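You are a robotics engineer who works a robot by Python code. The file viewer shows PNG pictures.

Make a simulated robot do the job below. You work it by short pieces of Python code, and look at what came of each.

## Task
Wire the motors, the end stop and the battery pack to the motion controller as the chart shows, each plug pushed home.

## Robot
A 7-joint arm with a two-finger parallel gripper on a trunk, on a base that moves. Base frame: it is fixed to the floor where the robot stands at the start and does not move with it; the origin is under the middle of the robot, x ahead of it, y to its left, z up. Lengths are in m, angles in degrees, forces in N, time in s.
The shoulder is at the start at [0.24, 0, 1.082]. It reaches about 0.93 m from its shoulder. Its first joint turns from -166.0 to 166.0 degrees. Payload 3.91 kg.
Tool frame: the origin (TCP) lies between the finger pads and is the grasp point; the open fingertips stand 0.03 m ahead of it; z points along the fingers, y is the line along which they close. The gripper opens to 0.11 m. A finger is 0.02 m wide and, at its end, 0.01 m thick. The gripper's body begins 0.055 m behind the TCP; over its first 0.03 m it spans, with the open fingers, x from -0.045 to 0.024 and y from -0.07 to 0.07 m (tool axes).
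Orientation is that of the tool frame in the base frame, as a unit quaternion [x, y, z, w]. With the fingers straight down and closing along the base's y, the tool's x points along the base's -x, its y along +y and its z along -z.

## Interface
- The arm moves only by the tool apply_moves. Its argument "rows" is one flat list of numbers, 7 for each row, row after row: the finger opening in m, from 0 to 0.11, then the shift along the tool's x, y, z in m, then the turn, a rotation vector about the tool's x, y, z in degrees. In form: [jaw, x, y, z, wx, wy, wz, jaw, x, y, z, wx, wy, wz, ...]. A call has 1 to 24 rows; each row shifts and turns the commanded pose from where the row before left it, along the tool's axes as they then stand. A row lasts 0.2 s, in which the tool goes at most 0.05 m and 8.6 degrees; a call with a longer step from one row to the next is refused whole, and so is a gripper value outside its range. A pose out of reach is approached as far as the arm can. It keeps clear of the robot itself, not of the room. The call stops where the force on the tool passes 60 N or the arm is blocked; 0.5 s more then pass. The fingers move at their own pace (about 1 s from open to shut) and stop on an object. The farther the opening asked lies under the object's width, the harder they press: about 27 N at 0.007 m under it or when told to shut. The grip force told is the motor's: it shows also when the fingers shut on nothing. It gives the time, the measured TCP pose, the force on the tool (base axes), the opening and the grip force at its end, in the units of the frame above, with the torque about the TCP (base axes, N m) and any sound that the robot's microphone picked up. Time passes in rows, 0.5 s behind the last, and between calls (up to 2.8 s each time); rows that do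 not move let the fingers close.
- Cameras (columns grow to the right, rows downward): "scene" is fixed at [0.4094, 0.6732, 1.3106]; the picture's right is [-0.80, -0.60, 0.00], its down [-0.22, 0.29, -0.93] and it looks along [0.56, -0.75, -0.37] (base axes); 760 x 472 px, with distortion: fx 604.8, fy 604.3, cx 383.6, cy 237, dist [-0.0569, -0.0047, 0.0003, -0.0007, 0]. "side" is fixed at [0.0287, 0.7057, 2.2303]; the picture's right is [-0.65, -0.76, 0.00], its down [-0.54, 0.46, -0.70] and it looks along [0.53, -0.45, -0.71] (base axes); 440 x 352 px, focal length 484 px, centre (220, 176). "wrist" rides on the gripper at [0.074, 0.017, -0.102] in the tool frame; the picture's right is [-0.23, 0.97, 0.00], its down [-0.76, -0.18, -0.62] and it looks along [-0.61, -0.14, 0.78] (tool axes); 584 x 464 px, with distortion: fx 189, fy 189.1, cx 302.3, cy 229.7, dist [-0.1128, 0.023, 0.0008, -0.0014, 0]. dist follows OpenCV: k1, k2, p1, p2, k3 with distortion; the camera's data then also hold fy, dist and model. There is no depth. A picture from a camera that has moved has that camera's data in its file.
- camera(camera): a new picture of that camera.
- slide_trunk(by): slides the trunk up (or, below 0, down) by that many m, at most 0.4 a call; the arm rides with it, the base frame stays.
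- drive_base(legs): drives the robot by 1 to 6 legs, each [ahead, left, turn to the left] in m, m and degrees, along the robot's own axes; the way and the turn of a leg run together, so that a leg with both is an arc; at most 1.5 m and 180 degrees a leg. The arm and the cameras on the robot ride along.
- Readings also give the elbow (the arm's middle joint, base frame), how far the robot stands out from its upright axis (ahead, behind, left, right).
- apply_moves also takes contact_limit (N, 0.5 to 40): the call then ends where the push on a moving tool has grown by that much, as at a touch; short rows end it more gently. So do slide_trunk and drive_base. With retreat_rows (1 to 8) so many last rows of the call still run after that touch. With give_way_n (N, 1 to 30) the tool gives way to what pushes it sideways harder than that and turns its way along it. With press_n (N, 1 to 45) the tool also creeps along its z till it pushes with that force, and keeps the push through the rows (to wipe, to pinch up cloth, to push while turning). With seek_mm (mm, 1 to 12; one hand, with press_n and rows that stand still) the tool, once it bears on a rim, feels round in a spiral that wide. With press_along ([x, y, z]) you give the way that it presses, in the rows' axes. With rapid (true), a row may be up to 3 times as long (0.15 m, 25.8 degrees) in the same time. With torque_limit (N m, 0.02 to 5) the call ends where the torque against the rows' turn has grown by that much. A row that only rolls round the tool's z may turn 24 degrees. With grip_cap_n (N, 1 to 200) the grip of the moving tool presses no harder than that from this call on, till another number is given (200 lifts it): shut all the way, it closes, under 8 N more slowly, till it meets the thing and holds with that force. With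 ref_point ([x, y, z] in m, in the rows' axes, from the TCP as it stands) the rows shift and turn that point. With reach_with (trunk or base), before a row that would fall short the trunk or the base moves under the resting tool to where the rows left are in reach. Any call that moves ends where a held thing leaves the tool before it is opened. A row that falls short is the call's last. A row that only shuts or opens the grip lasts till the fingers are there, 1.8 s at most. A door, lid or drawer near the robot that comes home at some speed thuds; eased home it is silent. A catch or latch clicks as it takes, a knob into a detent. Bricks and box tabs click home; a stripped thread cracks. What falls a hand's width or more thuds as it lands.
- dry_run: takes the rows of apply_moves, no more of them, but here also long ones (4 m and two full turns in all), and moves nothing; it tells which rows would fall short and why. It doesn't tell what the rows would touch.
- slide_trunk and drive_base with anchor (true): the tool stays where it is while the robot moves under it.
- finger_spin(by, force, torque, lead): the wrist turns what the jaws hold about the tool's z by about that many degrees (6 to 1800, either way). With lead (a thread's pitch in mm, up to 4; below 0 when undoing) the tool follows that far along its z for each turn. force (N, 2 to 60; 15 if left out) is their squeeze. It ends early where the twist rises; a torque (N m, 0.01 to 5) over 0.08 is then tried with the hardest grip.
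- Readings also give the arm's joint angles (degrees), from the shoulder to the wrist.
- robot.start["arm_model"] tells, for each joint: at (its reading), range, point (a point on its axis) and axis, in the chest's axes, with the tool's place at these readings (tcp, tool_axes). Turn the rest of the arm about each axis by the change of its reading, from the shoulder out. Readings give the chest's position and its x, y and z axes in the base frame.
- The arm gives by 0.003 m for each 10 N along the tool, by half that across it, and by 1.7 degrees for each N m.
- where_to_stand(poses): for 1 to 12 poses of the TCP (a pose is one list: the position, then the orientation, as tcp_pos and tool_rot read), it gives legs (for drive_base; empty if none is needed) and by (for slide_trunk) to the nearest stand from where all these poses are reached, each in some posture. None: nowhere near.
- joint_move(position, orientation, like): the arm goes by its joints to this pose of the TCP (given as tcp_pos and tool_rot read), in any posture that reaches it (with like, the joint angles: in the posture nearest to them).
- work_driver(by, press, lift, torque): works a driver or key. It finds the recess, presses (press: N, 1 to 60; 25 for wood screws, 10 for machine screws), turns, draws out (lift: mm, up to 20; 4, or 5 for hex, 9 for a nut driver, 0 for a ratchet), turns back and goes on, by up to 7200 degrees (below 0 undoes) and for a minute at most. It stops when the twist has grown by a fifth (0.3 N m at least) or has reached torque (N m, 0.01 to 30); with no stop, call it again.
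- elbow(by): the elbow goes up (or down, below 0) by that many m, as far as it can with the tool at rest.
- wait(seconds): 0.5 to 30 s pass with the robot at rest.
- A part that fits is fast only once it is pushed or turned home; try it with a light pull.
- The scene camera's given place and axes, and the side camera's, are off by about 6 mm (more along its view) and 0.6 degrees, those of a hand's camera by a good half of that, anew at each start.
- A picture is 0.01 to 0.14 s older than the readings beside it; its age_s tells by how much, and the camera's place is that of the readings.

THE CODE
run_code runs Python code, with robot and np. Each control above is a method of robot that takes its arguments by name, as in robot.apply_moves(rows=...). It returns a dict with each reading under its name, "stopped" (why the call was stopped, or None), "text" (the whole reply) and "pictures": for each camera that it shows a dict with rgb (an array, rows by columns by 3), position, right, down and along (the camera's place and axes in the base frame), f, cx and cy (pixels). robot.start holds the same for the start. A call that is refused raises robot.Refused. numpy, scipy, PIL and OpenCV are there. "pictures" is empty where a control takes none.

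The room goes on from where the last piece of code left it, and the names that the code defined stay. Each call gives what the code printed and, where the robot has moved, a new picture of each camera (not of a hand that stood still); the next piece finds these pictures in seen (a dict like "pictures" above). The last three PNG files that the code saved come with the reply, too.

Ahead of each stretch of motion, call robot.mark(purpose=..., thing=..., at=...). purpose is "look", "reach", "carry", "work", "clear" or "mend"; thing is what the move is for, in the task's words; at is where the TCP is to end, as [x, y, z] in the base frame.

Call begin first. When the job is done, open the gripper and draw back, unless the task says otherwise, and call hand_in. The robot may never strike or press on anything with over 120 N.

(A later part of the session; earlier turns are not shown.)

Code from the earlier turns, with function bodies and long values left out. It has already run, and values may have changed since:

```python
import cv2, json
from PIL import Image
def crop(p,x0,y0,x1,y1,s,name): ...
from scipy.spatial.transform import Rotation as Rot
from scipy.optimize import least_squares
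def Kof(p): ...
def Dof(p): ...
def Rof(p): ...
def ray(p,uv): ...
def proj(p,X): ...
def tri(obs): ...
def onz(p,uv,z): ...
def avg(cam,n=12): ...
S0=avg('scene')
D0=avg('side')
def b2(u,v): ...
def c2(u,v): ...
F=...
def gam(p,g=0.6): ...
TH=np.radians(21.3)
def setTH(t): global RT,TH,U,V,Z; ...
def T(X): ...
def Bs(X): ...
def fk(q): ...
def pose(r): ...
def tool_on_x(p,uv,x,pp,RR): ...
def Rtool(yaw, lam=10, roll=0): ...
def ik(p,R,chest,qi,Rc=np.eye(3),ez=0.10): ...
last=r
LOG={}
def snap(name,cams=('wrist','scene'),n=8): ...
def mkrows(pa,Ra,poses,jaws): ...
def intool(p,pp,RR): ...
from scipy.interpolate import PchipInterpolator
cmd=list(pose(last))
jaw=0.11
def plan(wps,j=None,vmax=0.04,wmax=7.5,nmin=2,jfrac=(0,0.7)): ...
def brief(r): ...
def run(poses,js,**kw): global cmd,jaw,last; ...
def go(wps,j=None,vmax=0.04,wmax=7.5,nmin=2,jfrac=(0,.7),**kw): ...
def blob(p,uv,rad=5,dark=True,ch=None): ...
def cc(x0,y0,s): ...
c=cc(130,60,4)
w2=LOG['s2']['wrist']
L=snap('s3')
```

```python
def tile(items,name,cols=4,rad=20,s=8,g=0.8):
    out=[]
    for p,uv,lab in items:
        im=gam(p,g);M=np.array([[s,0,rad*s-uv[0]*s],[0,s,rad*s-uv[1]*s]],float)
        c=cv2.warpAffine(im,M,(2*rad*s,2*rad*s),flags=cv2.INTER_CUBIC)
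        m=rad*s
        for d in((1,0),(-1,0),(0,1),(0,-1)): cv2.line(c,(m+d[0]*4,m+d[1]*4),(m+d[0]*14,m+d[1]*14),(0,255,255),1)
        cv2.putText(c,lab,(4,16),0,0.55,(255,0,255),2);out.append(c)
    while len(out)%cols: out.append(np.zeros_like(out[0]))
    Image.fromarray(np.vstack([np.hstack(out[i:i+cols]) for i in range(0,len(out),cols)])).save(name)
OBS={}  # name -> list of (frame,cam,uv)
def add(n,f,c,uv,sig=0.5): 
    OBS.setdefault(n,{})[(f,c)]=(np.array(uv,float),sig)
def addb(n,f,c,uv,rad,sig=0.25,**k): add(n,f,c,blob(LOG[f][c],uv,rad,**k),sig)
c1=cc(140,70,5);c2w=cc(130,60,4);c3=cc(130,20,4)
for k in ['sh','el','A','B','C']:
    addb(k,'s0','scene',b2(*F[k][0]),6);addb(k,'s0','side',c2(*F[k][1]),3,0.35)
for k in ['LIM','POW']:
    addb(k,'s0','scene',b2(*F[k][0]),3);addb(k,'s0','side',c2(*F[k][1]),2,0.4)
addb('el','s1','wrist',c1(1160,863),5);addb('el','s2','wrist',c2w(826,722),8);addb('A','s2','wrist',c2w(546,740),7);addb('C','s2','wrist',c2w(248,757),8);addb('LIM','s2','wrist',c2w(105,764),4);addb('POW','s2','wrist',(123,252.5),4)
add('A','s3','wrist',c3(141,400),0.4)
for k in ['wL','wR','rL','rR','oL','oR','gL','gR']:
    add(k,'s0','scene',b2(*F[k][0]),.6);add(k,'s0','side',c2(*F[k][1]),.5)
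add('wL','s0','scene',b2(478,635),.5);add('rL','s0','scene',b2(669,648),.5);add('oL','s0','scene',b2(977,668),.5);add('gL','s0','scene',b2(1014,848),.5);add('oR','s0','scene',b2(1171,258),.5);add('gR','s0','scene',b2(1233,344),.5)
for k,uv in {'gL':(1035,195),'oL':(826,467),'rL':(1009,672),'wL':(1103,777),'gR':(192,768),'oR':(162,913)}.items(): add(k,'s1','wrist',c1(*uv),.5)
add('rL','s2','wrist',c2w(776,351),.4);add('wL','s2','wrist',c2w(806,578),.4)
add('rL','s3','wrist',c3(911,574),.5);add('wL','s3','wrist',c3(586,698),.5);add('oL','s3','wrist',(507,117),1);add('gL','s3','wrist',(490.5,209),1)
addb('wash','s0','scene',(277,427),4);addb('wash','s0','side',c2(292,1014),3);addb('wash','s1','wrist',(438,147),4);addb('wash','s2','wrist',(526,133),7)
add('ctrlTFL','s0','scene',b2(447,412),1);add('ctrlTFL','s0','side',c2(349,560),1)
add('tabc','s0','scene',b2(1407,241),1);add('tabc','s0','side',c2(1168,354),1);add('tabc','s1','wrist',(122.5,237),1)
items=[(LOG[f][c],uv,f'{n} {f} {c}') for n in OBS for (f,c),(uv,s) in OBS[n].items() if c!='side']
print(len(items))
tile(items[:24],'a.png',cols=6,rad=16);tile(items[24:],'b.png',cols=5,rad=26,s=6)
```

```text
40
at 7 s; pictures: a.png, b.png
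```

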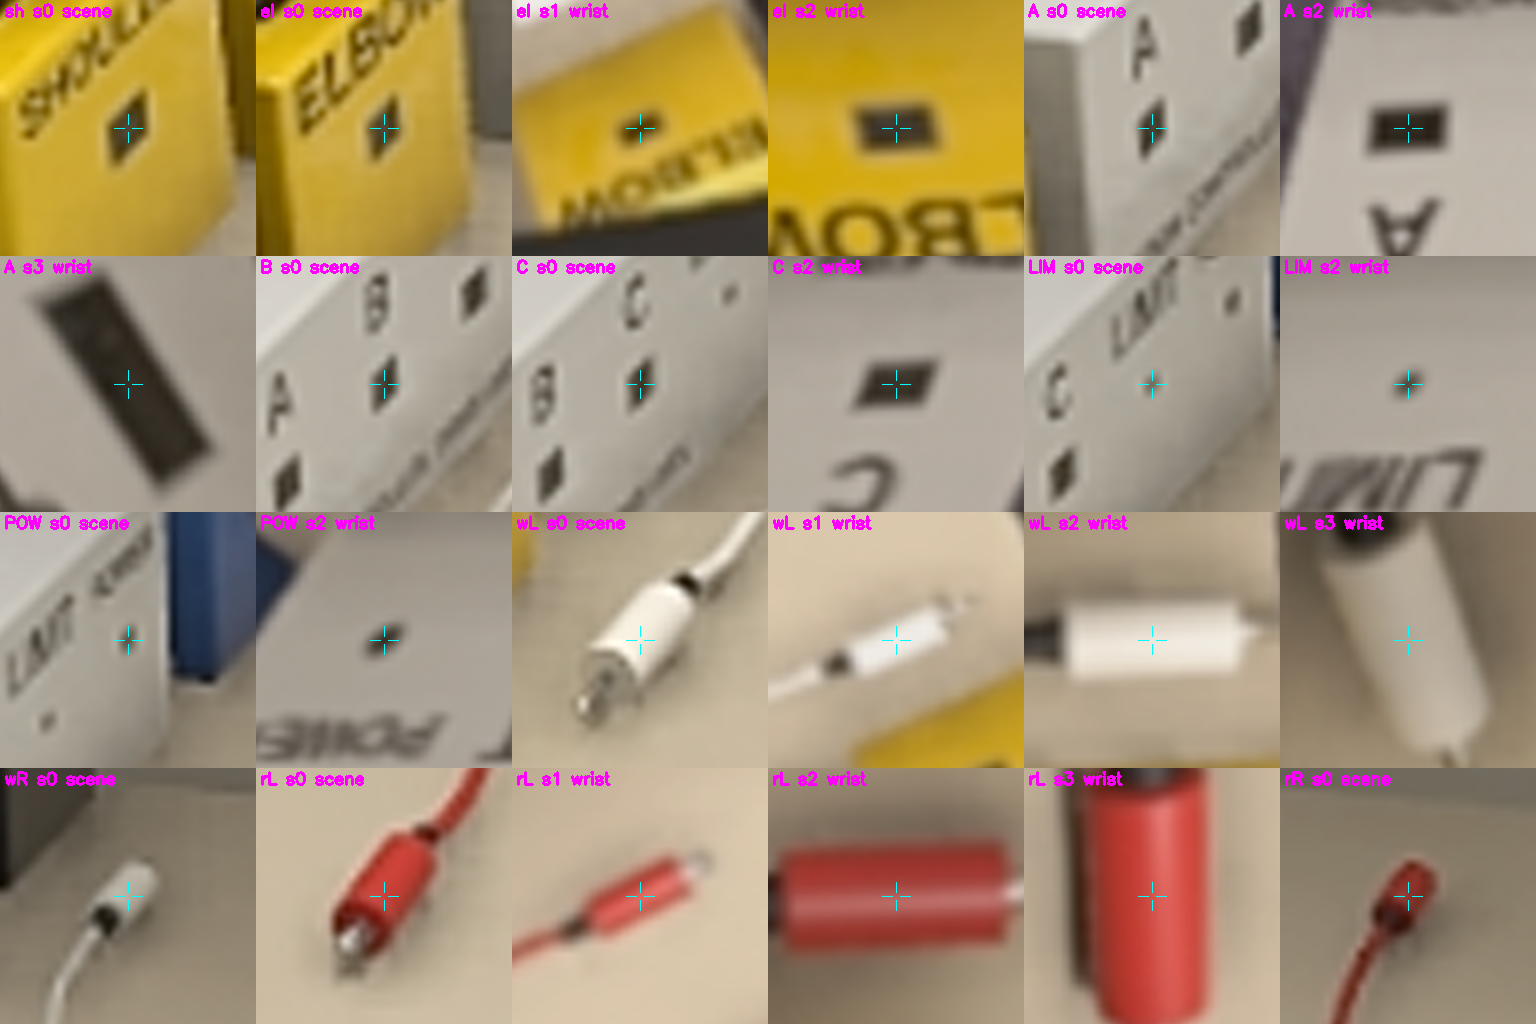

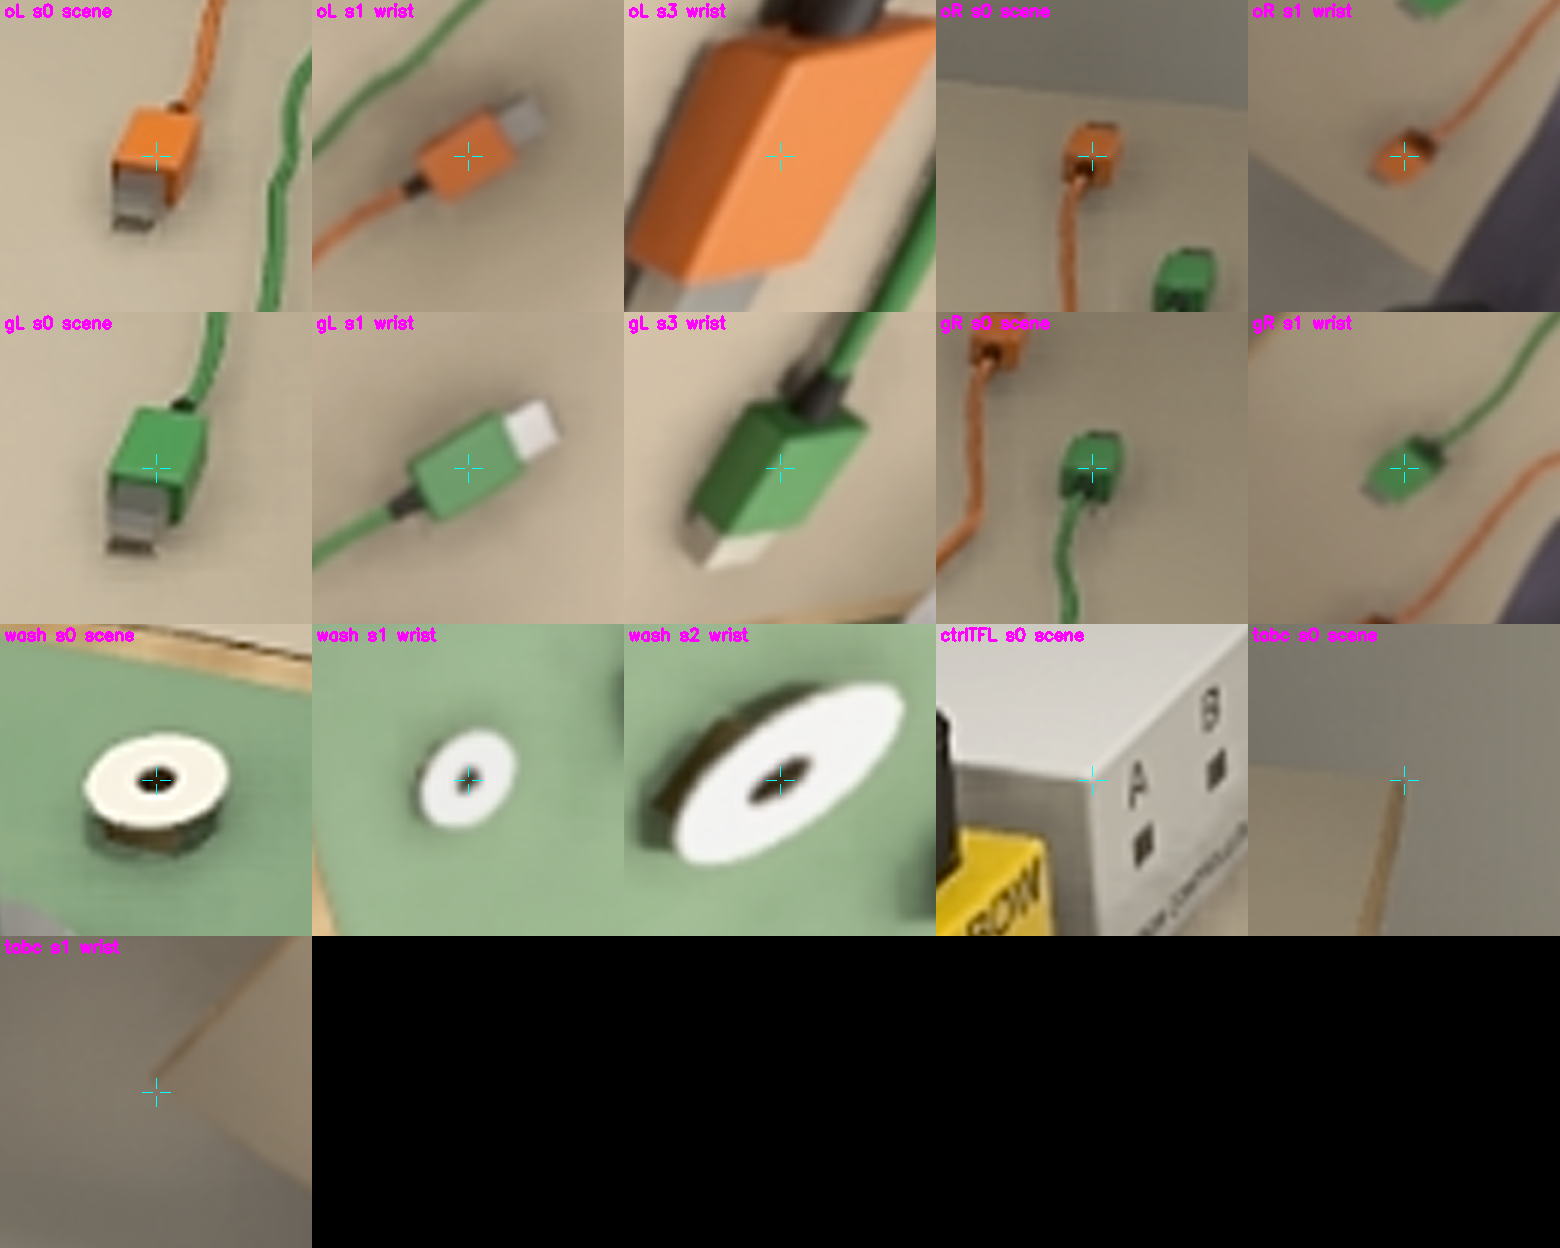

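```python
add('tabc','s1','wrist',(121.7,234.5),1);add('oL','s3','wrist',(505.5,117.5),1.5);add('gL','s3','wrist',(490,208.7),1)
for f in LOG:
    w=intool(LOG[f]['wrist'],LOG[f]['p'],LOG[f]['R']);print(f,w['position'],w['along'],w['right'])
def mount():
    ws=[intool(LOG[f]['wrist'],LOG[f]['p'],LOG[f]['R']) for f in LOG if 'wrist' in LOG[f]]
    return np.mean([w['position'] for w in ws],0),Rot.from_matrix([Rof(w) for w in ws]).mean().as_matrix()
# finger corner observations: (frame,cam,side y sign,x sign,uv,sig)
FO=[('s1','wrist',1,1,c1(1149,545),.6),('s1','wrist',1,-1,c1(1150,645),.8),('s1','wrist',-1,1,c1(462,687),.6),('s1','wrist',-1,-1,c1(508,772),.6),
('s3','wrist',1,1,c3(868,651),.6),('s3','wrist',-1,1,c3(487,732),.6),('s3','wrist',-1,-1,c3(520,808),.6)]
cs3=cc(190,220,6);cs1=cc(380,90,7);cs0=cc(380,0,2.6)
FO+=[('s3','scene',1,-1,cs3(744,645),.8),('s3','scene',-1,-1,cs3(485,612),1.5),('s1','scene',-1,-1,cs1(468,808),.8)]
def pj(p,pos,R,X):
    c=R@(X-pos);x,y=c[0]/c[2],c[1]/c[2];k=Dof(p);r2=x*x+y*y;d=1+k[0]*r2+k[1]*r2*r2
    return np.array([p['f']*(x*d+2*k[2]*x*y+k[3]*(r2+2*x*x))+p['cx'],p.get('fy',p['f'])*(y*d+k[2]*(r2+2*y*y)+2*k[3]*x*y)+p['cy']])
def rv(x): return cv2.Rodrigues(np.radians(np.array(x,float)))[0]
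SAMEZ=[(['A','B','C','LIM','POW'],0.0001),(['sh','el'],0.0003),(['wL','wR'],0.0005),(['rL','rR'],0.0005),(['oL','oR','gL','gR'],0.0005)]
FACE=['A','B','C','LIM','POW']
def BA(verbose=True):
    global CAL,PT
    mp,mR=mount()
    names=[n for n in OBS if len(OBS[n])>=2]
    frames=sorted({f for n in names for (f,c) in OBS[n] if c=='wrist'}|{o[0] for o in FO})
    base={}
    for f in frames:
        w=LOG[f]['wrist'];R=Rof(w).T@mR;base[f]=(w['position']-R@mp,R)
    fx={'scene':(S0['position'],Rof(S0)),'side':(D0['position'],Rof(D0))}
    X0=np.array([tri([(LOG[f][c],uv) for (f,c),(uv,s) in OBS[n].items()])[0] for n in names])
    nf=len(frames)
    def unpack(x):
        cam={'scene':(fx['scene'][0]+x[0:3]*1e-3,rv(x[3:6])@fx['scene'][1]),'side':(fx['side'][0]+x[6:9]*1e-3,rv(x[9:12])@fx['side'][1])}
        m=(mp+x[12:15]*1e-3,rv(x[15:18])@mR)
        fr={f:(base[f][0]+x[22+6*i:25+6*i]*1e-3,rv(x[25+6*i:28+6*i])@base[f][1]) for i,f in enumerate(frames)}
        X=dict(zip(names,X0+x[22+6*nf:].reshape(-1,3)*1e-3));return cam,m,fr,X
    def res(x,lab=None):
        cam,m,fr,X=unpack(x);out=[]
        def cp(f,c): return cam[c] if c!='wrist' else (fr[f][0]+fr[f][1]@m[0],m[1]@fr[f][1].T)
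        for n in names:
            for (f,c),(uv,s) in OBS[n].items():
                e=pj(LOG[f][c],*cp(f,c),X[n])-uv;out+=list(e/s)
                if lab is not None: lab.append((n,f,c,e,s))
        for f,c,sy,sx,uv,s in FO:
            Xt=np.array([sx*(0.01+x[18]*1e-3),sy*(LOG[f]['r']['opening']/2+x[19]*1e-3),0.03+x[20]*1e-3])
            e=pj(LOG[f][c],*cp(f,c),fr[f][0]+fr[f][1]@Xt)-uv;out+=list(e/s)
            if lab is not None: lab.append(('fing',f,c,e,s))
        out+=list(x[0:3]/5)+list(x[3:6]/.5)+list(x[6:9]/6)+list(x[9:12]/.5)+list(x[12:15]/3)+list(x[15:18]/.35)+[x[18]/1.,x[19]/.5,x[20]/.7]
        for i in range(nf): out+=list(x[22+6*i:25+6*i]/.35)+list(x[25+6*i:28+6*i]/.1)
        for g,s in SAMEZ:
            z=np.array([X[n][2] for n in g if n in X]);out+=list((z-z.mean())/s)
        n_=np.array([np.cos(TH+np.radians(x[21])),np.sin(TH+np.radians(x[21])),0]);uu=np.array([X[n]@n_ for n in FACE if n in X]);out+=list((uu-uu.mean())/0.0001)
        return np.array(out)
    s=least_squares(res,np.zeros(22+6*nf+3*len(names)),loss='soft_l1',f_scale=2)
    cam,m,fr,X=unpack(s.x);sd=np.sqrt(np.diag(np.linalg.inv(s.jac.T@s.jac)))
    CAL=dict(cam=cam,m=m,fr=fr,mp=mp,mR=mR,x=s.x);PT=X
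    print('cost',s.cost,'n',len(s.fun)-len(s.x));print('scene',s.x[:6],'\nside',s.x[6:12],'\nwrist',s.x[12:18],sd[12:18],'\nfing',s.x[18:21],'face yaw',s.x[21],sd[21])
    for i,f in enumerate(frames): print(f,np.round(s.x[22+6*i:28+6*i],2))
    for i,n in enumerate(names):
        if verbose is True or n in verbose: print(n,T(X[n]),np.round(sd[22+6*nf+3*i:25+6*nf+3*i],2))
    lab=[];res(s.x,lab)
    for l in lab:
        if np.linalg.norm(l[3])/l[4]>2.2: print('  out',l)
BA()
def calib(p,name=None):
    q=dict(p)
    if abs(p['f']-189)<1:
        if name in CAL['fr']: tp,R=CAL['fr'][name]
        else: R=Rof(p).T@CAL['mR'];tp=p['position']-R@CAL['mp']
        pos,M=tp+R@CAL['m'][0],CAL['m'][1]@R.T;q['tool']=(tp,R)
    else: pos,M=CAL['cam']['scene' if p['f']>600 else 'side']
    q['position']=pos;q['right'],q['down'],q['along']=M;return q
```

```text
s0 [ 0.0742  0.0162 -0.1032] [-0.607  -0.1398  0.7823] [-0.2239  0.9746  0.0005]
s1 [ 0.0742  0.0172 -0.1026] [-0.6075 -0.1425  0.7814] [-0.2302  0.9731 -0.0016]
s2 [ 0.0751  0.0171 -0.1027] [-0.6063 -0.1392  0.7829] [-0.2275  0.9737 -0.0031]
s3 [ 0.0739  0.0181 -0.1024] [-0.6083 -0.1391  0.7814] [-0.2255  0.9743 -0.0022]
cost 20.84920033934594 n 101
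scene [-5.7565  8.1657  6.0675 -0.1657 -0.2556  0.0152] 
side [ 3.6323 -1.2444 -3.6946  0.1211  0.0106 -0.0661] 
wrist [ 1.0207  1.5309  1.7562  0.195  -0.2125  0.0507] [0.548  0.4894 0.8934 0.1526 0.141  0.1403] 
fing [-0.7383  0.3177  0.1008] face yaw -0.6803256595792664 0.2553402050731193
s1 [-0.07  0.03 -0.11 -0.    0.04  0.07]
s2 [ 0.22  0.27  0.31  0.02 -0.05  0.04]
s3 [-0.13 -0.34 -0.19 -0.    0.02 -0.08]
sh [ 1.0461 -0.1909  0.8411] [1.12 0.93 1.11]
el [ 1.0448 -0.2796  0.8411] [0.64 0.6  1.03]
A [ 1.0435 -0.3736  0.8413] [0.69 0.57 1.05]
B [ 1.0429 -0.4258  0.8413] [0.93 1.03 1.06]
C [ 1.0423 -0.4785  0.8413] [1.04 0.86 1.06]
LIM [ 1.0416 -0.534   0.8413] [1.3  1.1  1.06]
POW [ 1.041  -0.5893  0.8413] [1.6  1.41 1.06]
wL [ 1.0076 -0.2844  0.8093] [0.54 0.63 1.1 ]
wR [ 1.0012 -0.7344  0.8092] [2.73 2.79 1.29]
rL [ 0.9298 -0.297   0.8079] [0.47 0.48 1.  ]
rR [ 0.9244 -0.7461  0.8081] [2.7  2.95 1.22]
oL [ 0.8075 -0.3138  0.8085] [0.85 0.78 1.12]
oR [ 0.8022 -0.7622  0.8084] [2.28 2.66 1.23]
gL [ 0.7675 -0.2033  0.8083] [0.78 0.83 1.12]
gR [ 0.7523 -0.6526  0.8084] [1.79 2.18 1.23]
wash [ 0.9178 -0.0795  0.8111] [0.7  0.75 1.02]
ctrlTFL [ 1.0432 -0.3442  0.8758] [6.95 6.04 5.21]
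tabc [ 0.6775 -0.8411  0.8008] [4.57 9.08 5.5 ]
  out ('sh', 's0', 'side', array([0.7587, 0.2542]), 0.35)
at 7 s; pictures: none, as the robot has not moved
```

```python
setTH(np.radians(20.65))
def ortho(p,u0,v0,z,half=0.04,ppm=8,plane='z',g=0.8,grid=0.01):
    n=int(2*half*1000*ppm);a=(np.arange(n)-n/2)/ppm/1000
    A,B=np.meshgrid(a,a)
    if plane=='z': X=np.stack([u0-B,v0-A,np.full_like(A,z)],-1)
    elif plane=='u': X=np.stack([np.full_like(A,u0),v0-A,z-B],-1)
    else: X=np.stack([u0-A,np.full_like(A,v0),z-B],-1)
    uv=proj(p,Bs(X.reshape(-1,3))).reshape(n,n,2).astype(np.float32)
    im=cv2.remap(gam(p,g),uv[...,0],uv[...,1],cv2.INTER_CUBIC);o=im.copy()
    for k in np.arange(-int(half/grid),int(half/grid)+1):
        c=int(n/2+k*grid*1000*ppm);col=(0,255,255) if k==0 else (0,90,255)
        cv2.line(o,(c,0),(c,n),col,1);cv2.line(o,(0,c),(n,c),col,1)
    return cv2.addWeighted(im,.55,o,.45,0)
def sv(ims,name):
    Image.fromarray(np.vstack([np.hstack(r) for r in ims])).save(name)
w2c=calib(LOG['s2']['wrist'],'s2');w3c=calib(LOG['s3']['wrist'],'s3');w1c=calib(LOG['s1']['wrist'],'s1');Sc=calib(S0);Dc=calib(D0)
for k in PT: print(k,T(PT[k]))
sv([[ortho(p,*T(PT[k]),half=.035,ppm=7) for p in (w2c,w3c,w1c)] for k in ('wL','rL')],'a.png')
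sv([[ortho(p,*T(PT[k]),half=.05,ppm=5,plane='u') for p in (w2c,w3c,Sc)] for k in ('el','A')],'b.png')
print('motor front corner', T(tri([(Sc,cc(160,270,9)(720,320)),(Dc,c2(252,640))])[0]))
```

```text
sh [ 1.0482 -0.1791  0.8411]
el [ 1.0479 -0.2677  0.8411]
A [ 1.0477 -0.3617  0.8413]
B [ 1.0477 -0.4139  0.8413]
C [ 1.0477 -0.4667  0.8413]
LIM [ 1.0476 -0.5221  0.8413]
POW [ 1.0476 -0.5774  0.8413]
wL [ 1.0107 -0.2729  0.8093]
wR [ 1.0094 -0.723   0.8092]
rL [ 0.9332 -0.2864  0.8079]
rR [ 0.9328 -0.7356  0.8081]
oL [ 0.811  -0.3046  0.8085]
oR [ 0.8108 -0.753   0.8084]
gL [ 0.7698 -0.1946  0.8083]
gR [ 0.7597 -0.644   0.8084]
wash [ 0.9186 -0.0691  0.8111]
ctrlTFL [ 1.0471 -0.3324  0.8758]
tabc [ 0.687  -0.8334  0.8008]
motor front corner [ 1.0631 -0.2503  0.8728]
at 7 s; pictures: a.png, b.png
```

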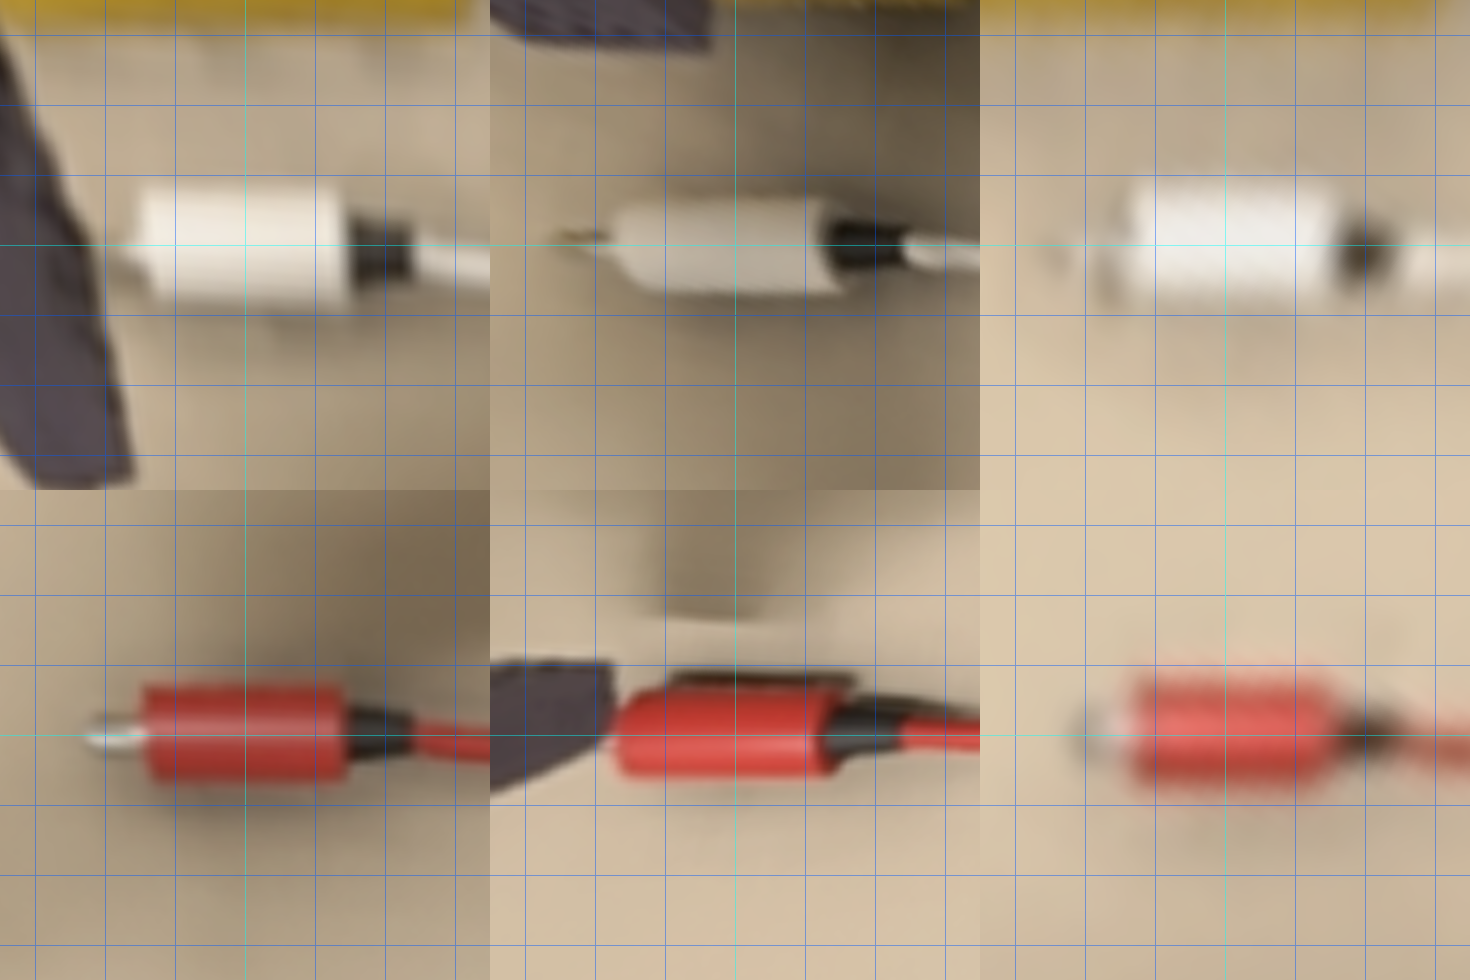

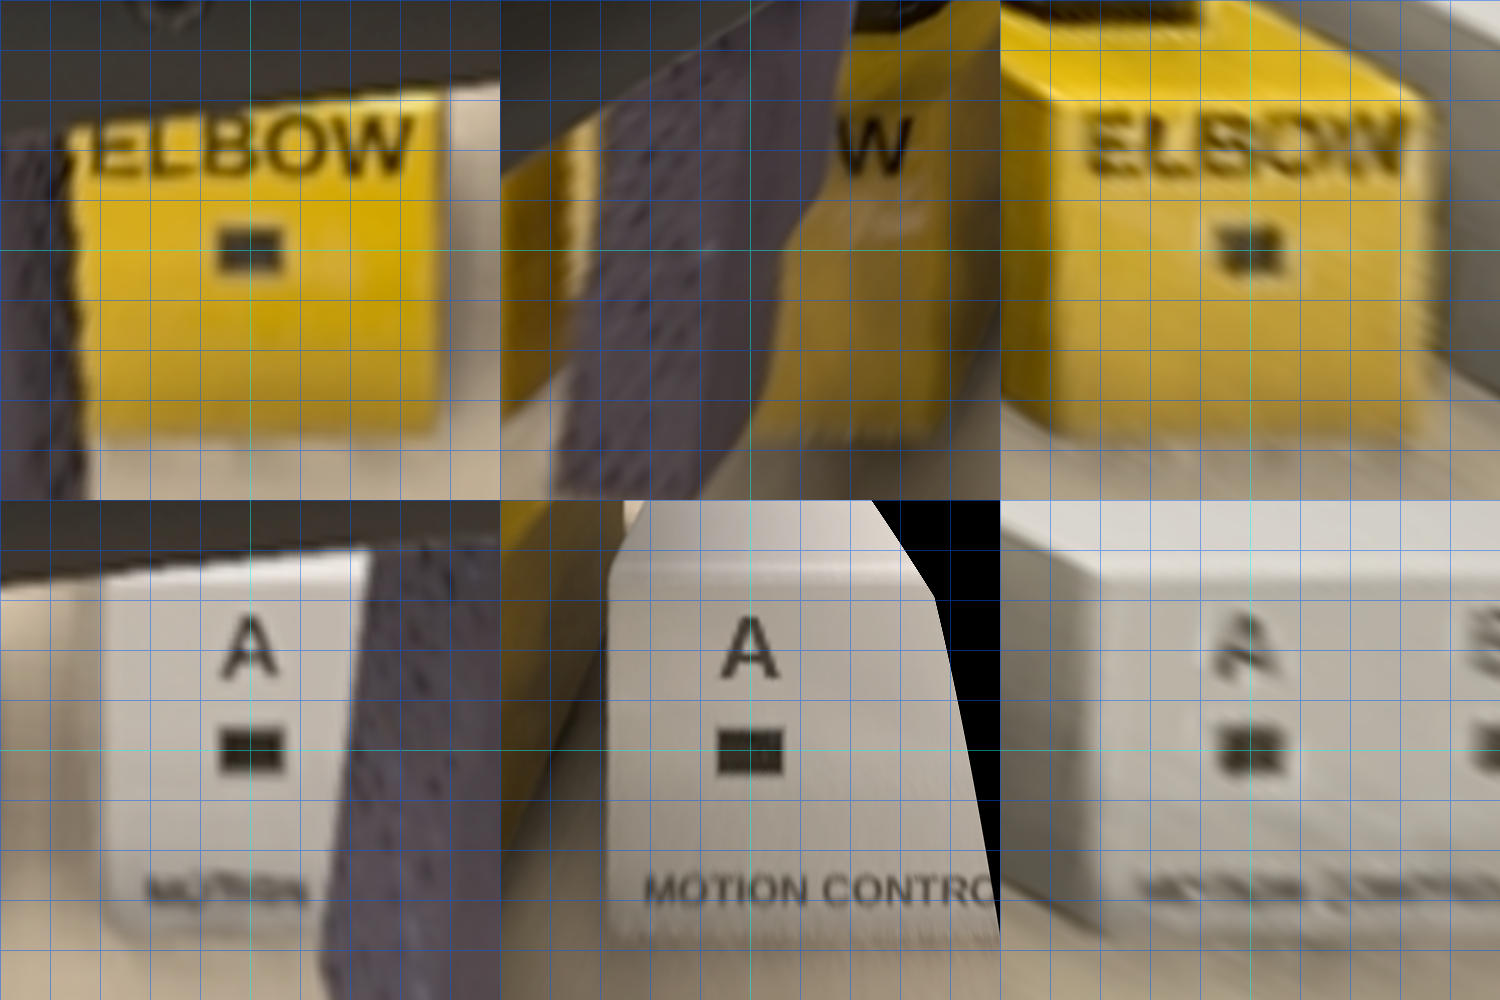

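```python
def est(w=None):
    w=w or robot.camera(camera='wrist')['pictures']['wrist']
    R=Rof(w).T@CAL['mR'];tp=w['position']-R@CAL['mp'];p,R2=pose(last)
    return (tp+p)/2,Rot.from_matrix([R,R2]).mean().as_matrix()
def sync(g=0.7):
    global cmd
    p,R=est();d=Rot.from_matrix(R@cmd[1].T).as_rotvec()
    print('sync mm',np.round(T(p-cmd[0])*1e3,2),'deg',np.round(np.degrees(T(d)),2))
    cmd=[cmd[0]+g*(p-cmd[0]),Rot.from_rotvec(g*d).as_matrix()@cmd[1]]
sync(0.85)
GZ=0.026
def gpose(u,v,yaw,lam=6,z=0.8085,back=0.001):
    R=Rtool(yaw,lam);d=np.array([np.cos(np.radians(yaw)),np.sin(np.radians(yaw)),0])
    return Bs(np.array([u,v,z])-back*d)-GZ*R[:,2],R
g=gpose(0.990,-0.2729,90)
robot.mark(purpose='reach',thing='plug of the white lead',at=g[0].tolist())
r=go([g],j=0.066,vmax=0.005,contact_limit=4)
L=snap('s4');sync()
crop(L['wrist'],200,120,400,290,6,'a.png')
crop(gam(L['scene']),210,250,350,380,7,'b.png')
```

```text
sync mm [ 0.4  -1.46  0.94] deg [ 0.2   0.06 -0.26]
t 9.7 tcpT [ 0.991  -0.2758  0.835 ] err mm [1.  0.8 0.6] rot [ 0.2  -0.32  0.3 ] F [0.  0.  0.4] M [0.   0.03 0.02] open 0.066 0.0 q [-77.6, 89.9, 96.5, 99.0, 96.0, 87.5, 47.5] elb [ 0.6997 -0.0868  1.0791] stop None
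   >> joints allow a turn about the tool's z of: [120.0, -230.0]
sync mm [ 0.83  0.64 -0.17] deg [ 0.15 -0.35  0.32]
at 10 s; pictures: scene, wrist, side, a.png, b.png
```

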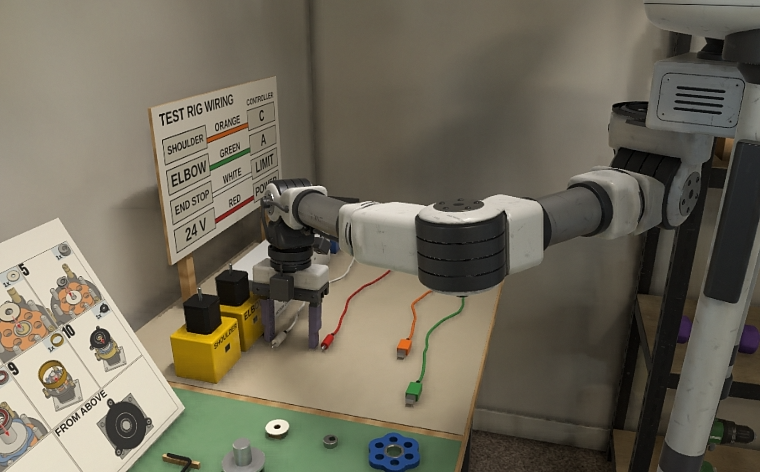

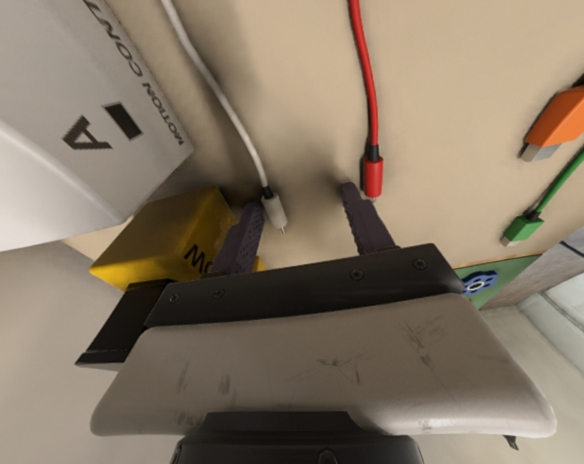

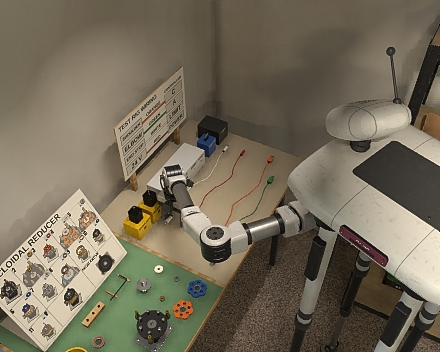

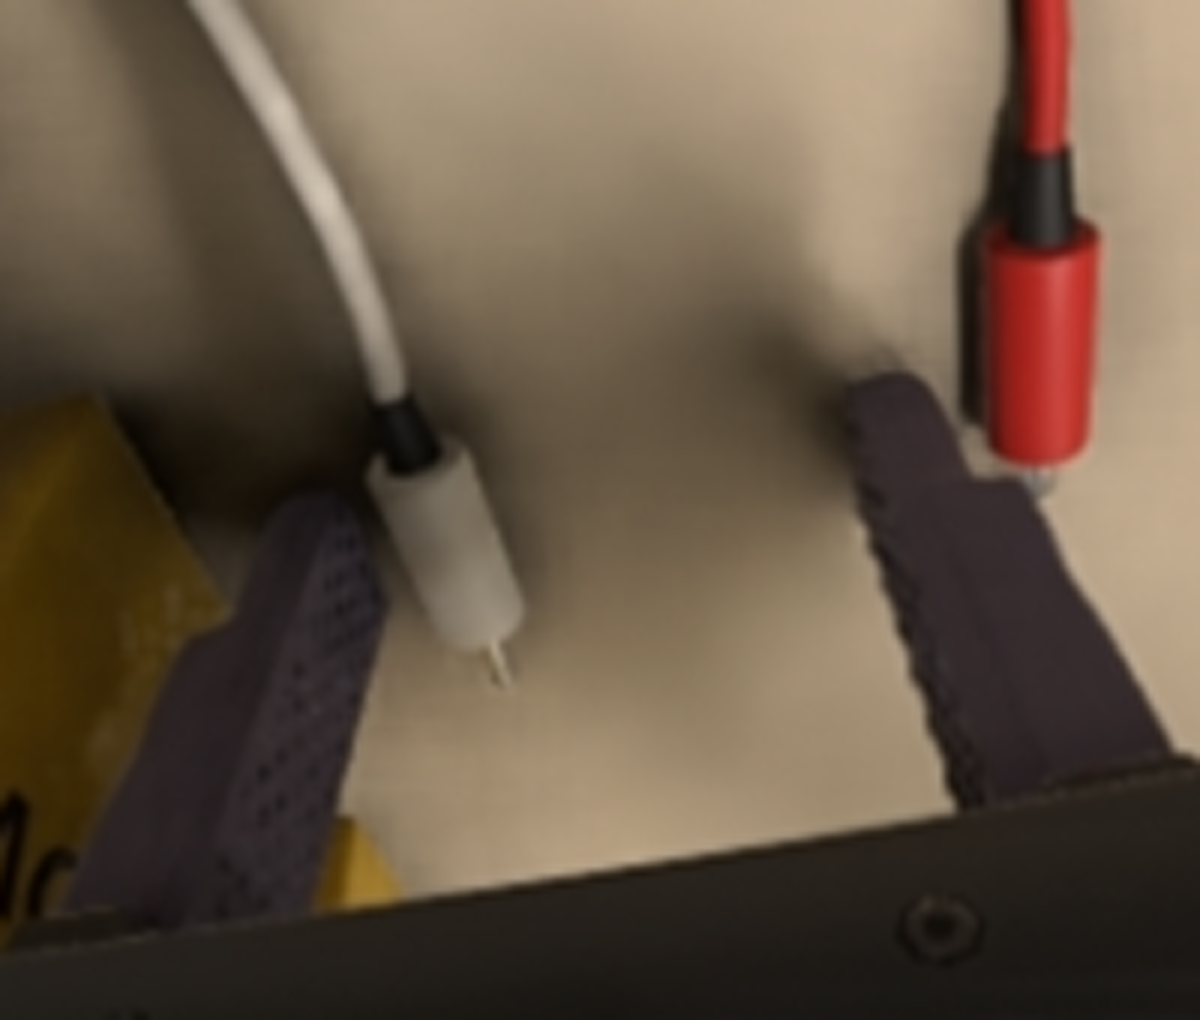

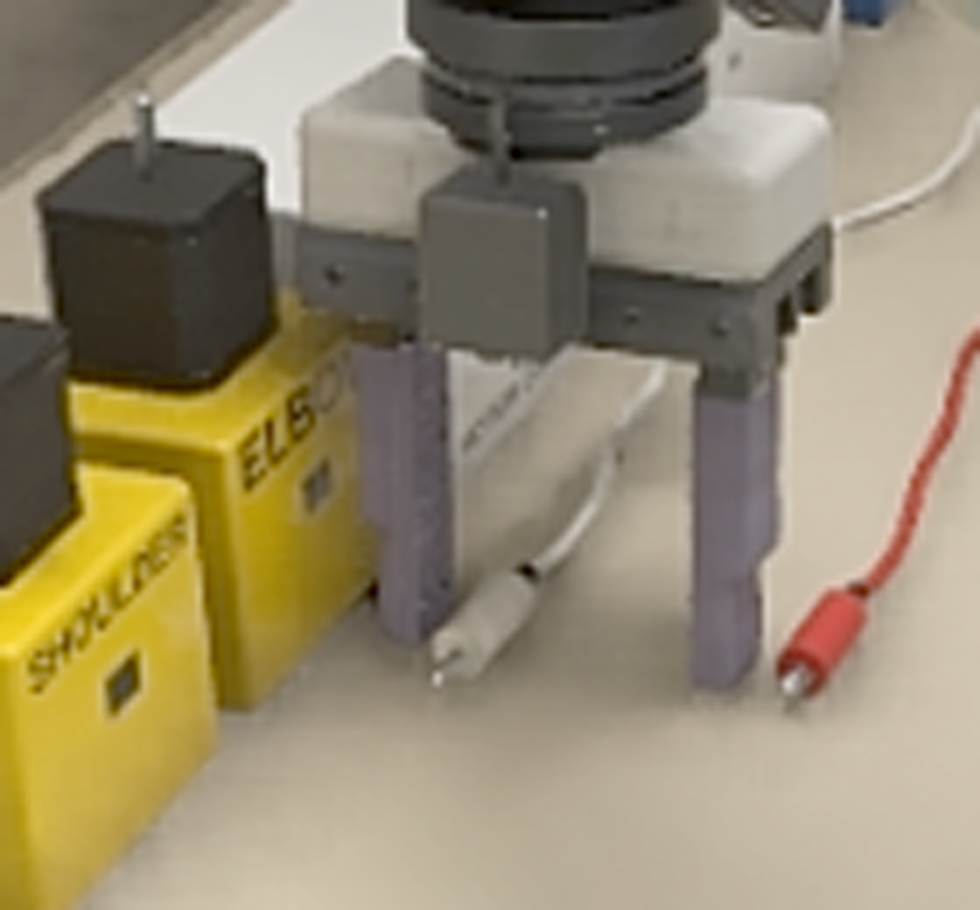

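```python
c4=cc(200,120,6)
def sock_centre(p,X,half=0.011,hz=0.008,it=2):
    # centroid of dark socket on the face plane; returns pixel
    t=T(X).copy()
    for i in range(it):
        a=np.arange(-half,half+1e-6,0.0001);b=np.arange(-hz,hz+1e-6,0.0001);A,B=np.meshgrid(a,b)
        uv=proj(p,Bs(np.stack([np.full_like(A,t[0]),t[1]+A,t[2]+B],-1).reshape(-1,3))).reshape(*A.shape,2).astype(np.float32)
        g=cv2.remap(p['rgbf'].mean(2),uv[...,0],uv[...,1],cv2.INTER_CUBIC)
        bg=np.median(np.r_[g[0],g[-1],g[:,0],g[:,-1]]);d=bg-g;m=np.percentile(d,99.5);d=np.clip(d-.3*m,0,.35*m)
        t[1]+=(d*A).sum()/d.sum();t[2]+=(d*B).sum()/d.sum()
    return proj(p,Bs(t))[0],t
w4c=calib(LOG['s4']['wrist'])
uv,t=sock_centre(w4c,PT['A']);print(uv,t);add('A','s4','wrist',uv,.4)
uv,t=sock_centre(w3c,PT['A']);print(uv,t);add('A','s3','wrist',uv,.3)
add('wL','s4','wrist',c4(448,548),.6);add('rL','s4','wrist',c4(1042,345),.6)
BA(['A','wL','rL','LIM','POW'])
def hold(js,**kw): return run([tuple(cmd)]*len(js),js,**kw)
r=hold([0.056,0.048,0.04,0.032,0.024,0.016,0.0,0.0])
L=snap('s5')
crop(gam(L['wrist'],.8),240,150,360,270,9,'a.png')
crop(gam(L['scene']),250,300,340,370,10,'b.png')
```

```text
[124.9067 121.2732] [ 1.0477 -0.3611  0.8408]
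[165.2987 119.3792] [ 1.0477 -0.3616  0.8409]
cost 25.52876212147091 n 107
scene [-6.6176  9.1719  6.6616 -0.1654 -0.2445  0.0357] 
side [ 2.3233  0.0126 -2.7721  0.0993  0.0108 -0.0531] 
wrist [ 1.0029  1.5082  1.1173  0.1366 -0.22    0.0647] [0.5339 0.4926 0.8768 0.1382 0.1404 0.1407] 
fing [-0.7072  0.4291  0.2055] face yaw 0.011740919741462538 0.25552961245430783
s1 [-0.1   0.04 -0.09  0.    0.04  0.08]
s2 [ 0.3   0.4   0.13  0.03 -0.03  0.05]
s3 [-0.02 -0.09 -0.42  0.    0.   -0.07]
s4 [-0.15 -0.38  0.34 -0.    0.01 -0.02]
A [ 1.048  -0.3615  0.8411] [0.66 0.56 1.  ]
LIM [ 1.048  -0.5225  0.8411] [1.28 1.08 1.01]
POW [ 1.0481 -0.5779  0.8411] [1.59 1.39 1.01]
wL [ 1.0114 -0.2728  0.8086] [0.45 0.6  1.03]
rL [ 0.9334 -0.2862  0.8075] [0.4  0.44 0.94]
  out ('sh', 's0', 'side', array([0.7436, 0.2615]), 0.35)
t 17.9 tcpT [ 0.9912 -0.276   0.8352] err mm [0.6 0.2 1. ] rot [-0.13  0.45  0.2 ] F [-0.3  0.  -0.3] M [0.06 0.01 0.03] open 0.0121 26.8 q [-77.4, 89.8, 96.5, 98.6, 95.5, 87.7, 47.7] elb [ 0.6996 -0.0882  1.0809] stop None
   >> mean force: [0.03, 0.02, 0.04]
   >> joints allow a turn about the tool's z of: [120.0, -230.0]
at 18 s; pictures: scene, wrist, side, a.png, b.png
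```

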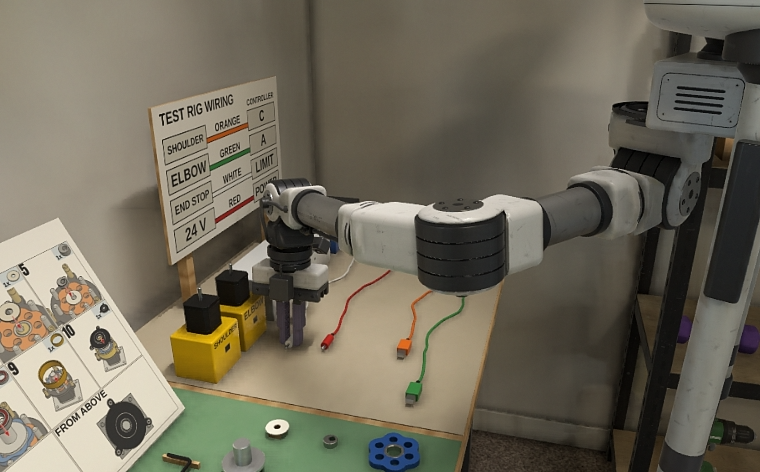

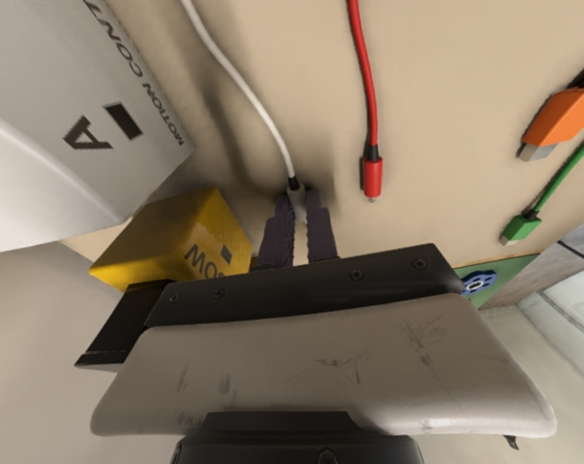

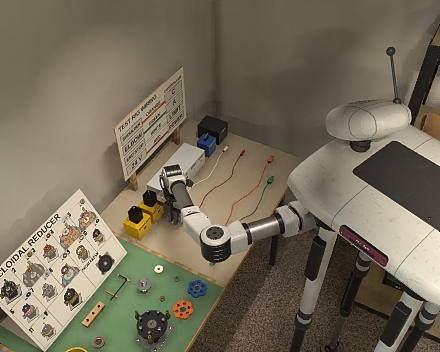

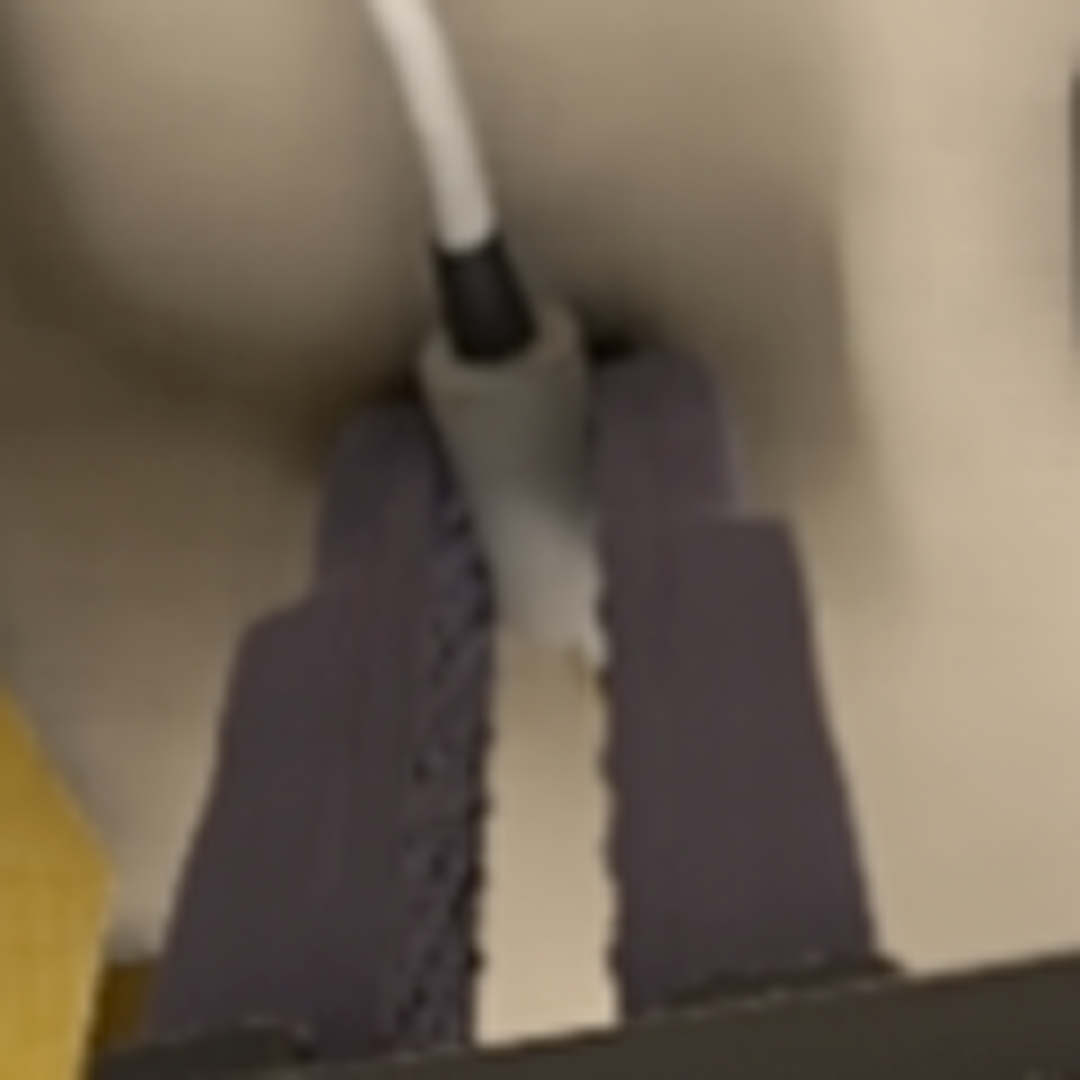

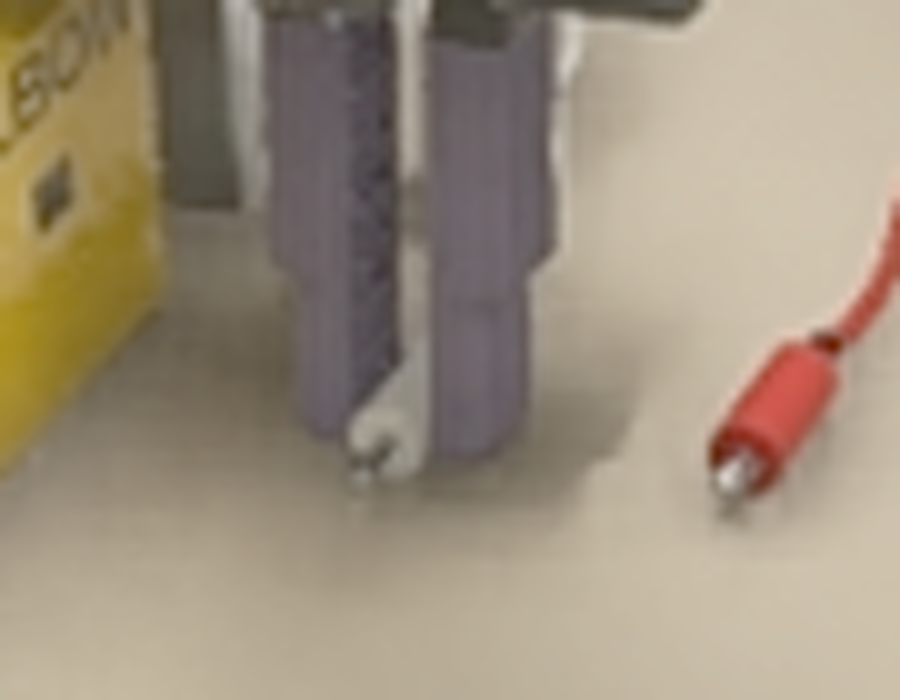

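```python
def gp(u,v,z,yaw,lam=6): return gpose(u,v,yaw,lam,z,0)
wp=[gp(0.987,-0.280,0.838,86),gp(0.965,-0.40,0.868,40),gp(0.985,-0.505,0.850,5),gp(1.005,-0.5225,0.8411,0)]
robot.mark(purpose='carry',thing='plug of the white lead, to LIMIT',at=wp[-1][0].tolist())
r=go(wp,vmax=0.025,wmax=7)
L=snap('s6',('wrist','scene','side'));sync(0.4)
crop(gam(L['wrist'],.8),220,150,380,280,8,'a.png')
crop(gam(L['scene']),285,220,365,290,14,'b.png')
```

```text
t 21.6 tcpT [ 1.0013 -0.5226  0.8683] err mm [-0.9 -0.1  1.3] rot [-0.57  0.28 -0.15] F [0.4 0.2 0.5] M [-0.04  0.    0.01] open 0.0121 27.7 q [-52.4, 91.5, 92.8, 97.3, 93.9, 84.2, 114.5] elb [ 0.7957 -0.2096  1.0875] stop None
   >> joints allow a turn about the tool's z of: [50.0, -290.0]
sync mm [-0.15  0.09  1.97] deg [-0.6   0.22 -0.13]
at 22 s; pictures: scene, wrist, side, a.png, b.png
```

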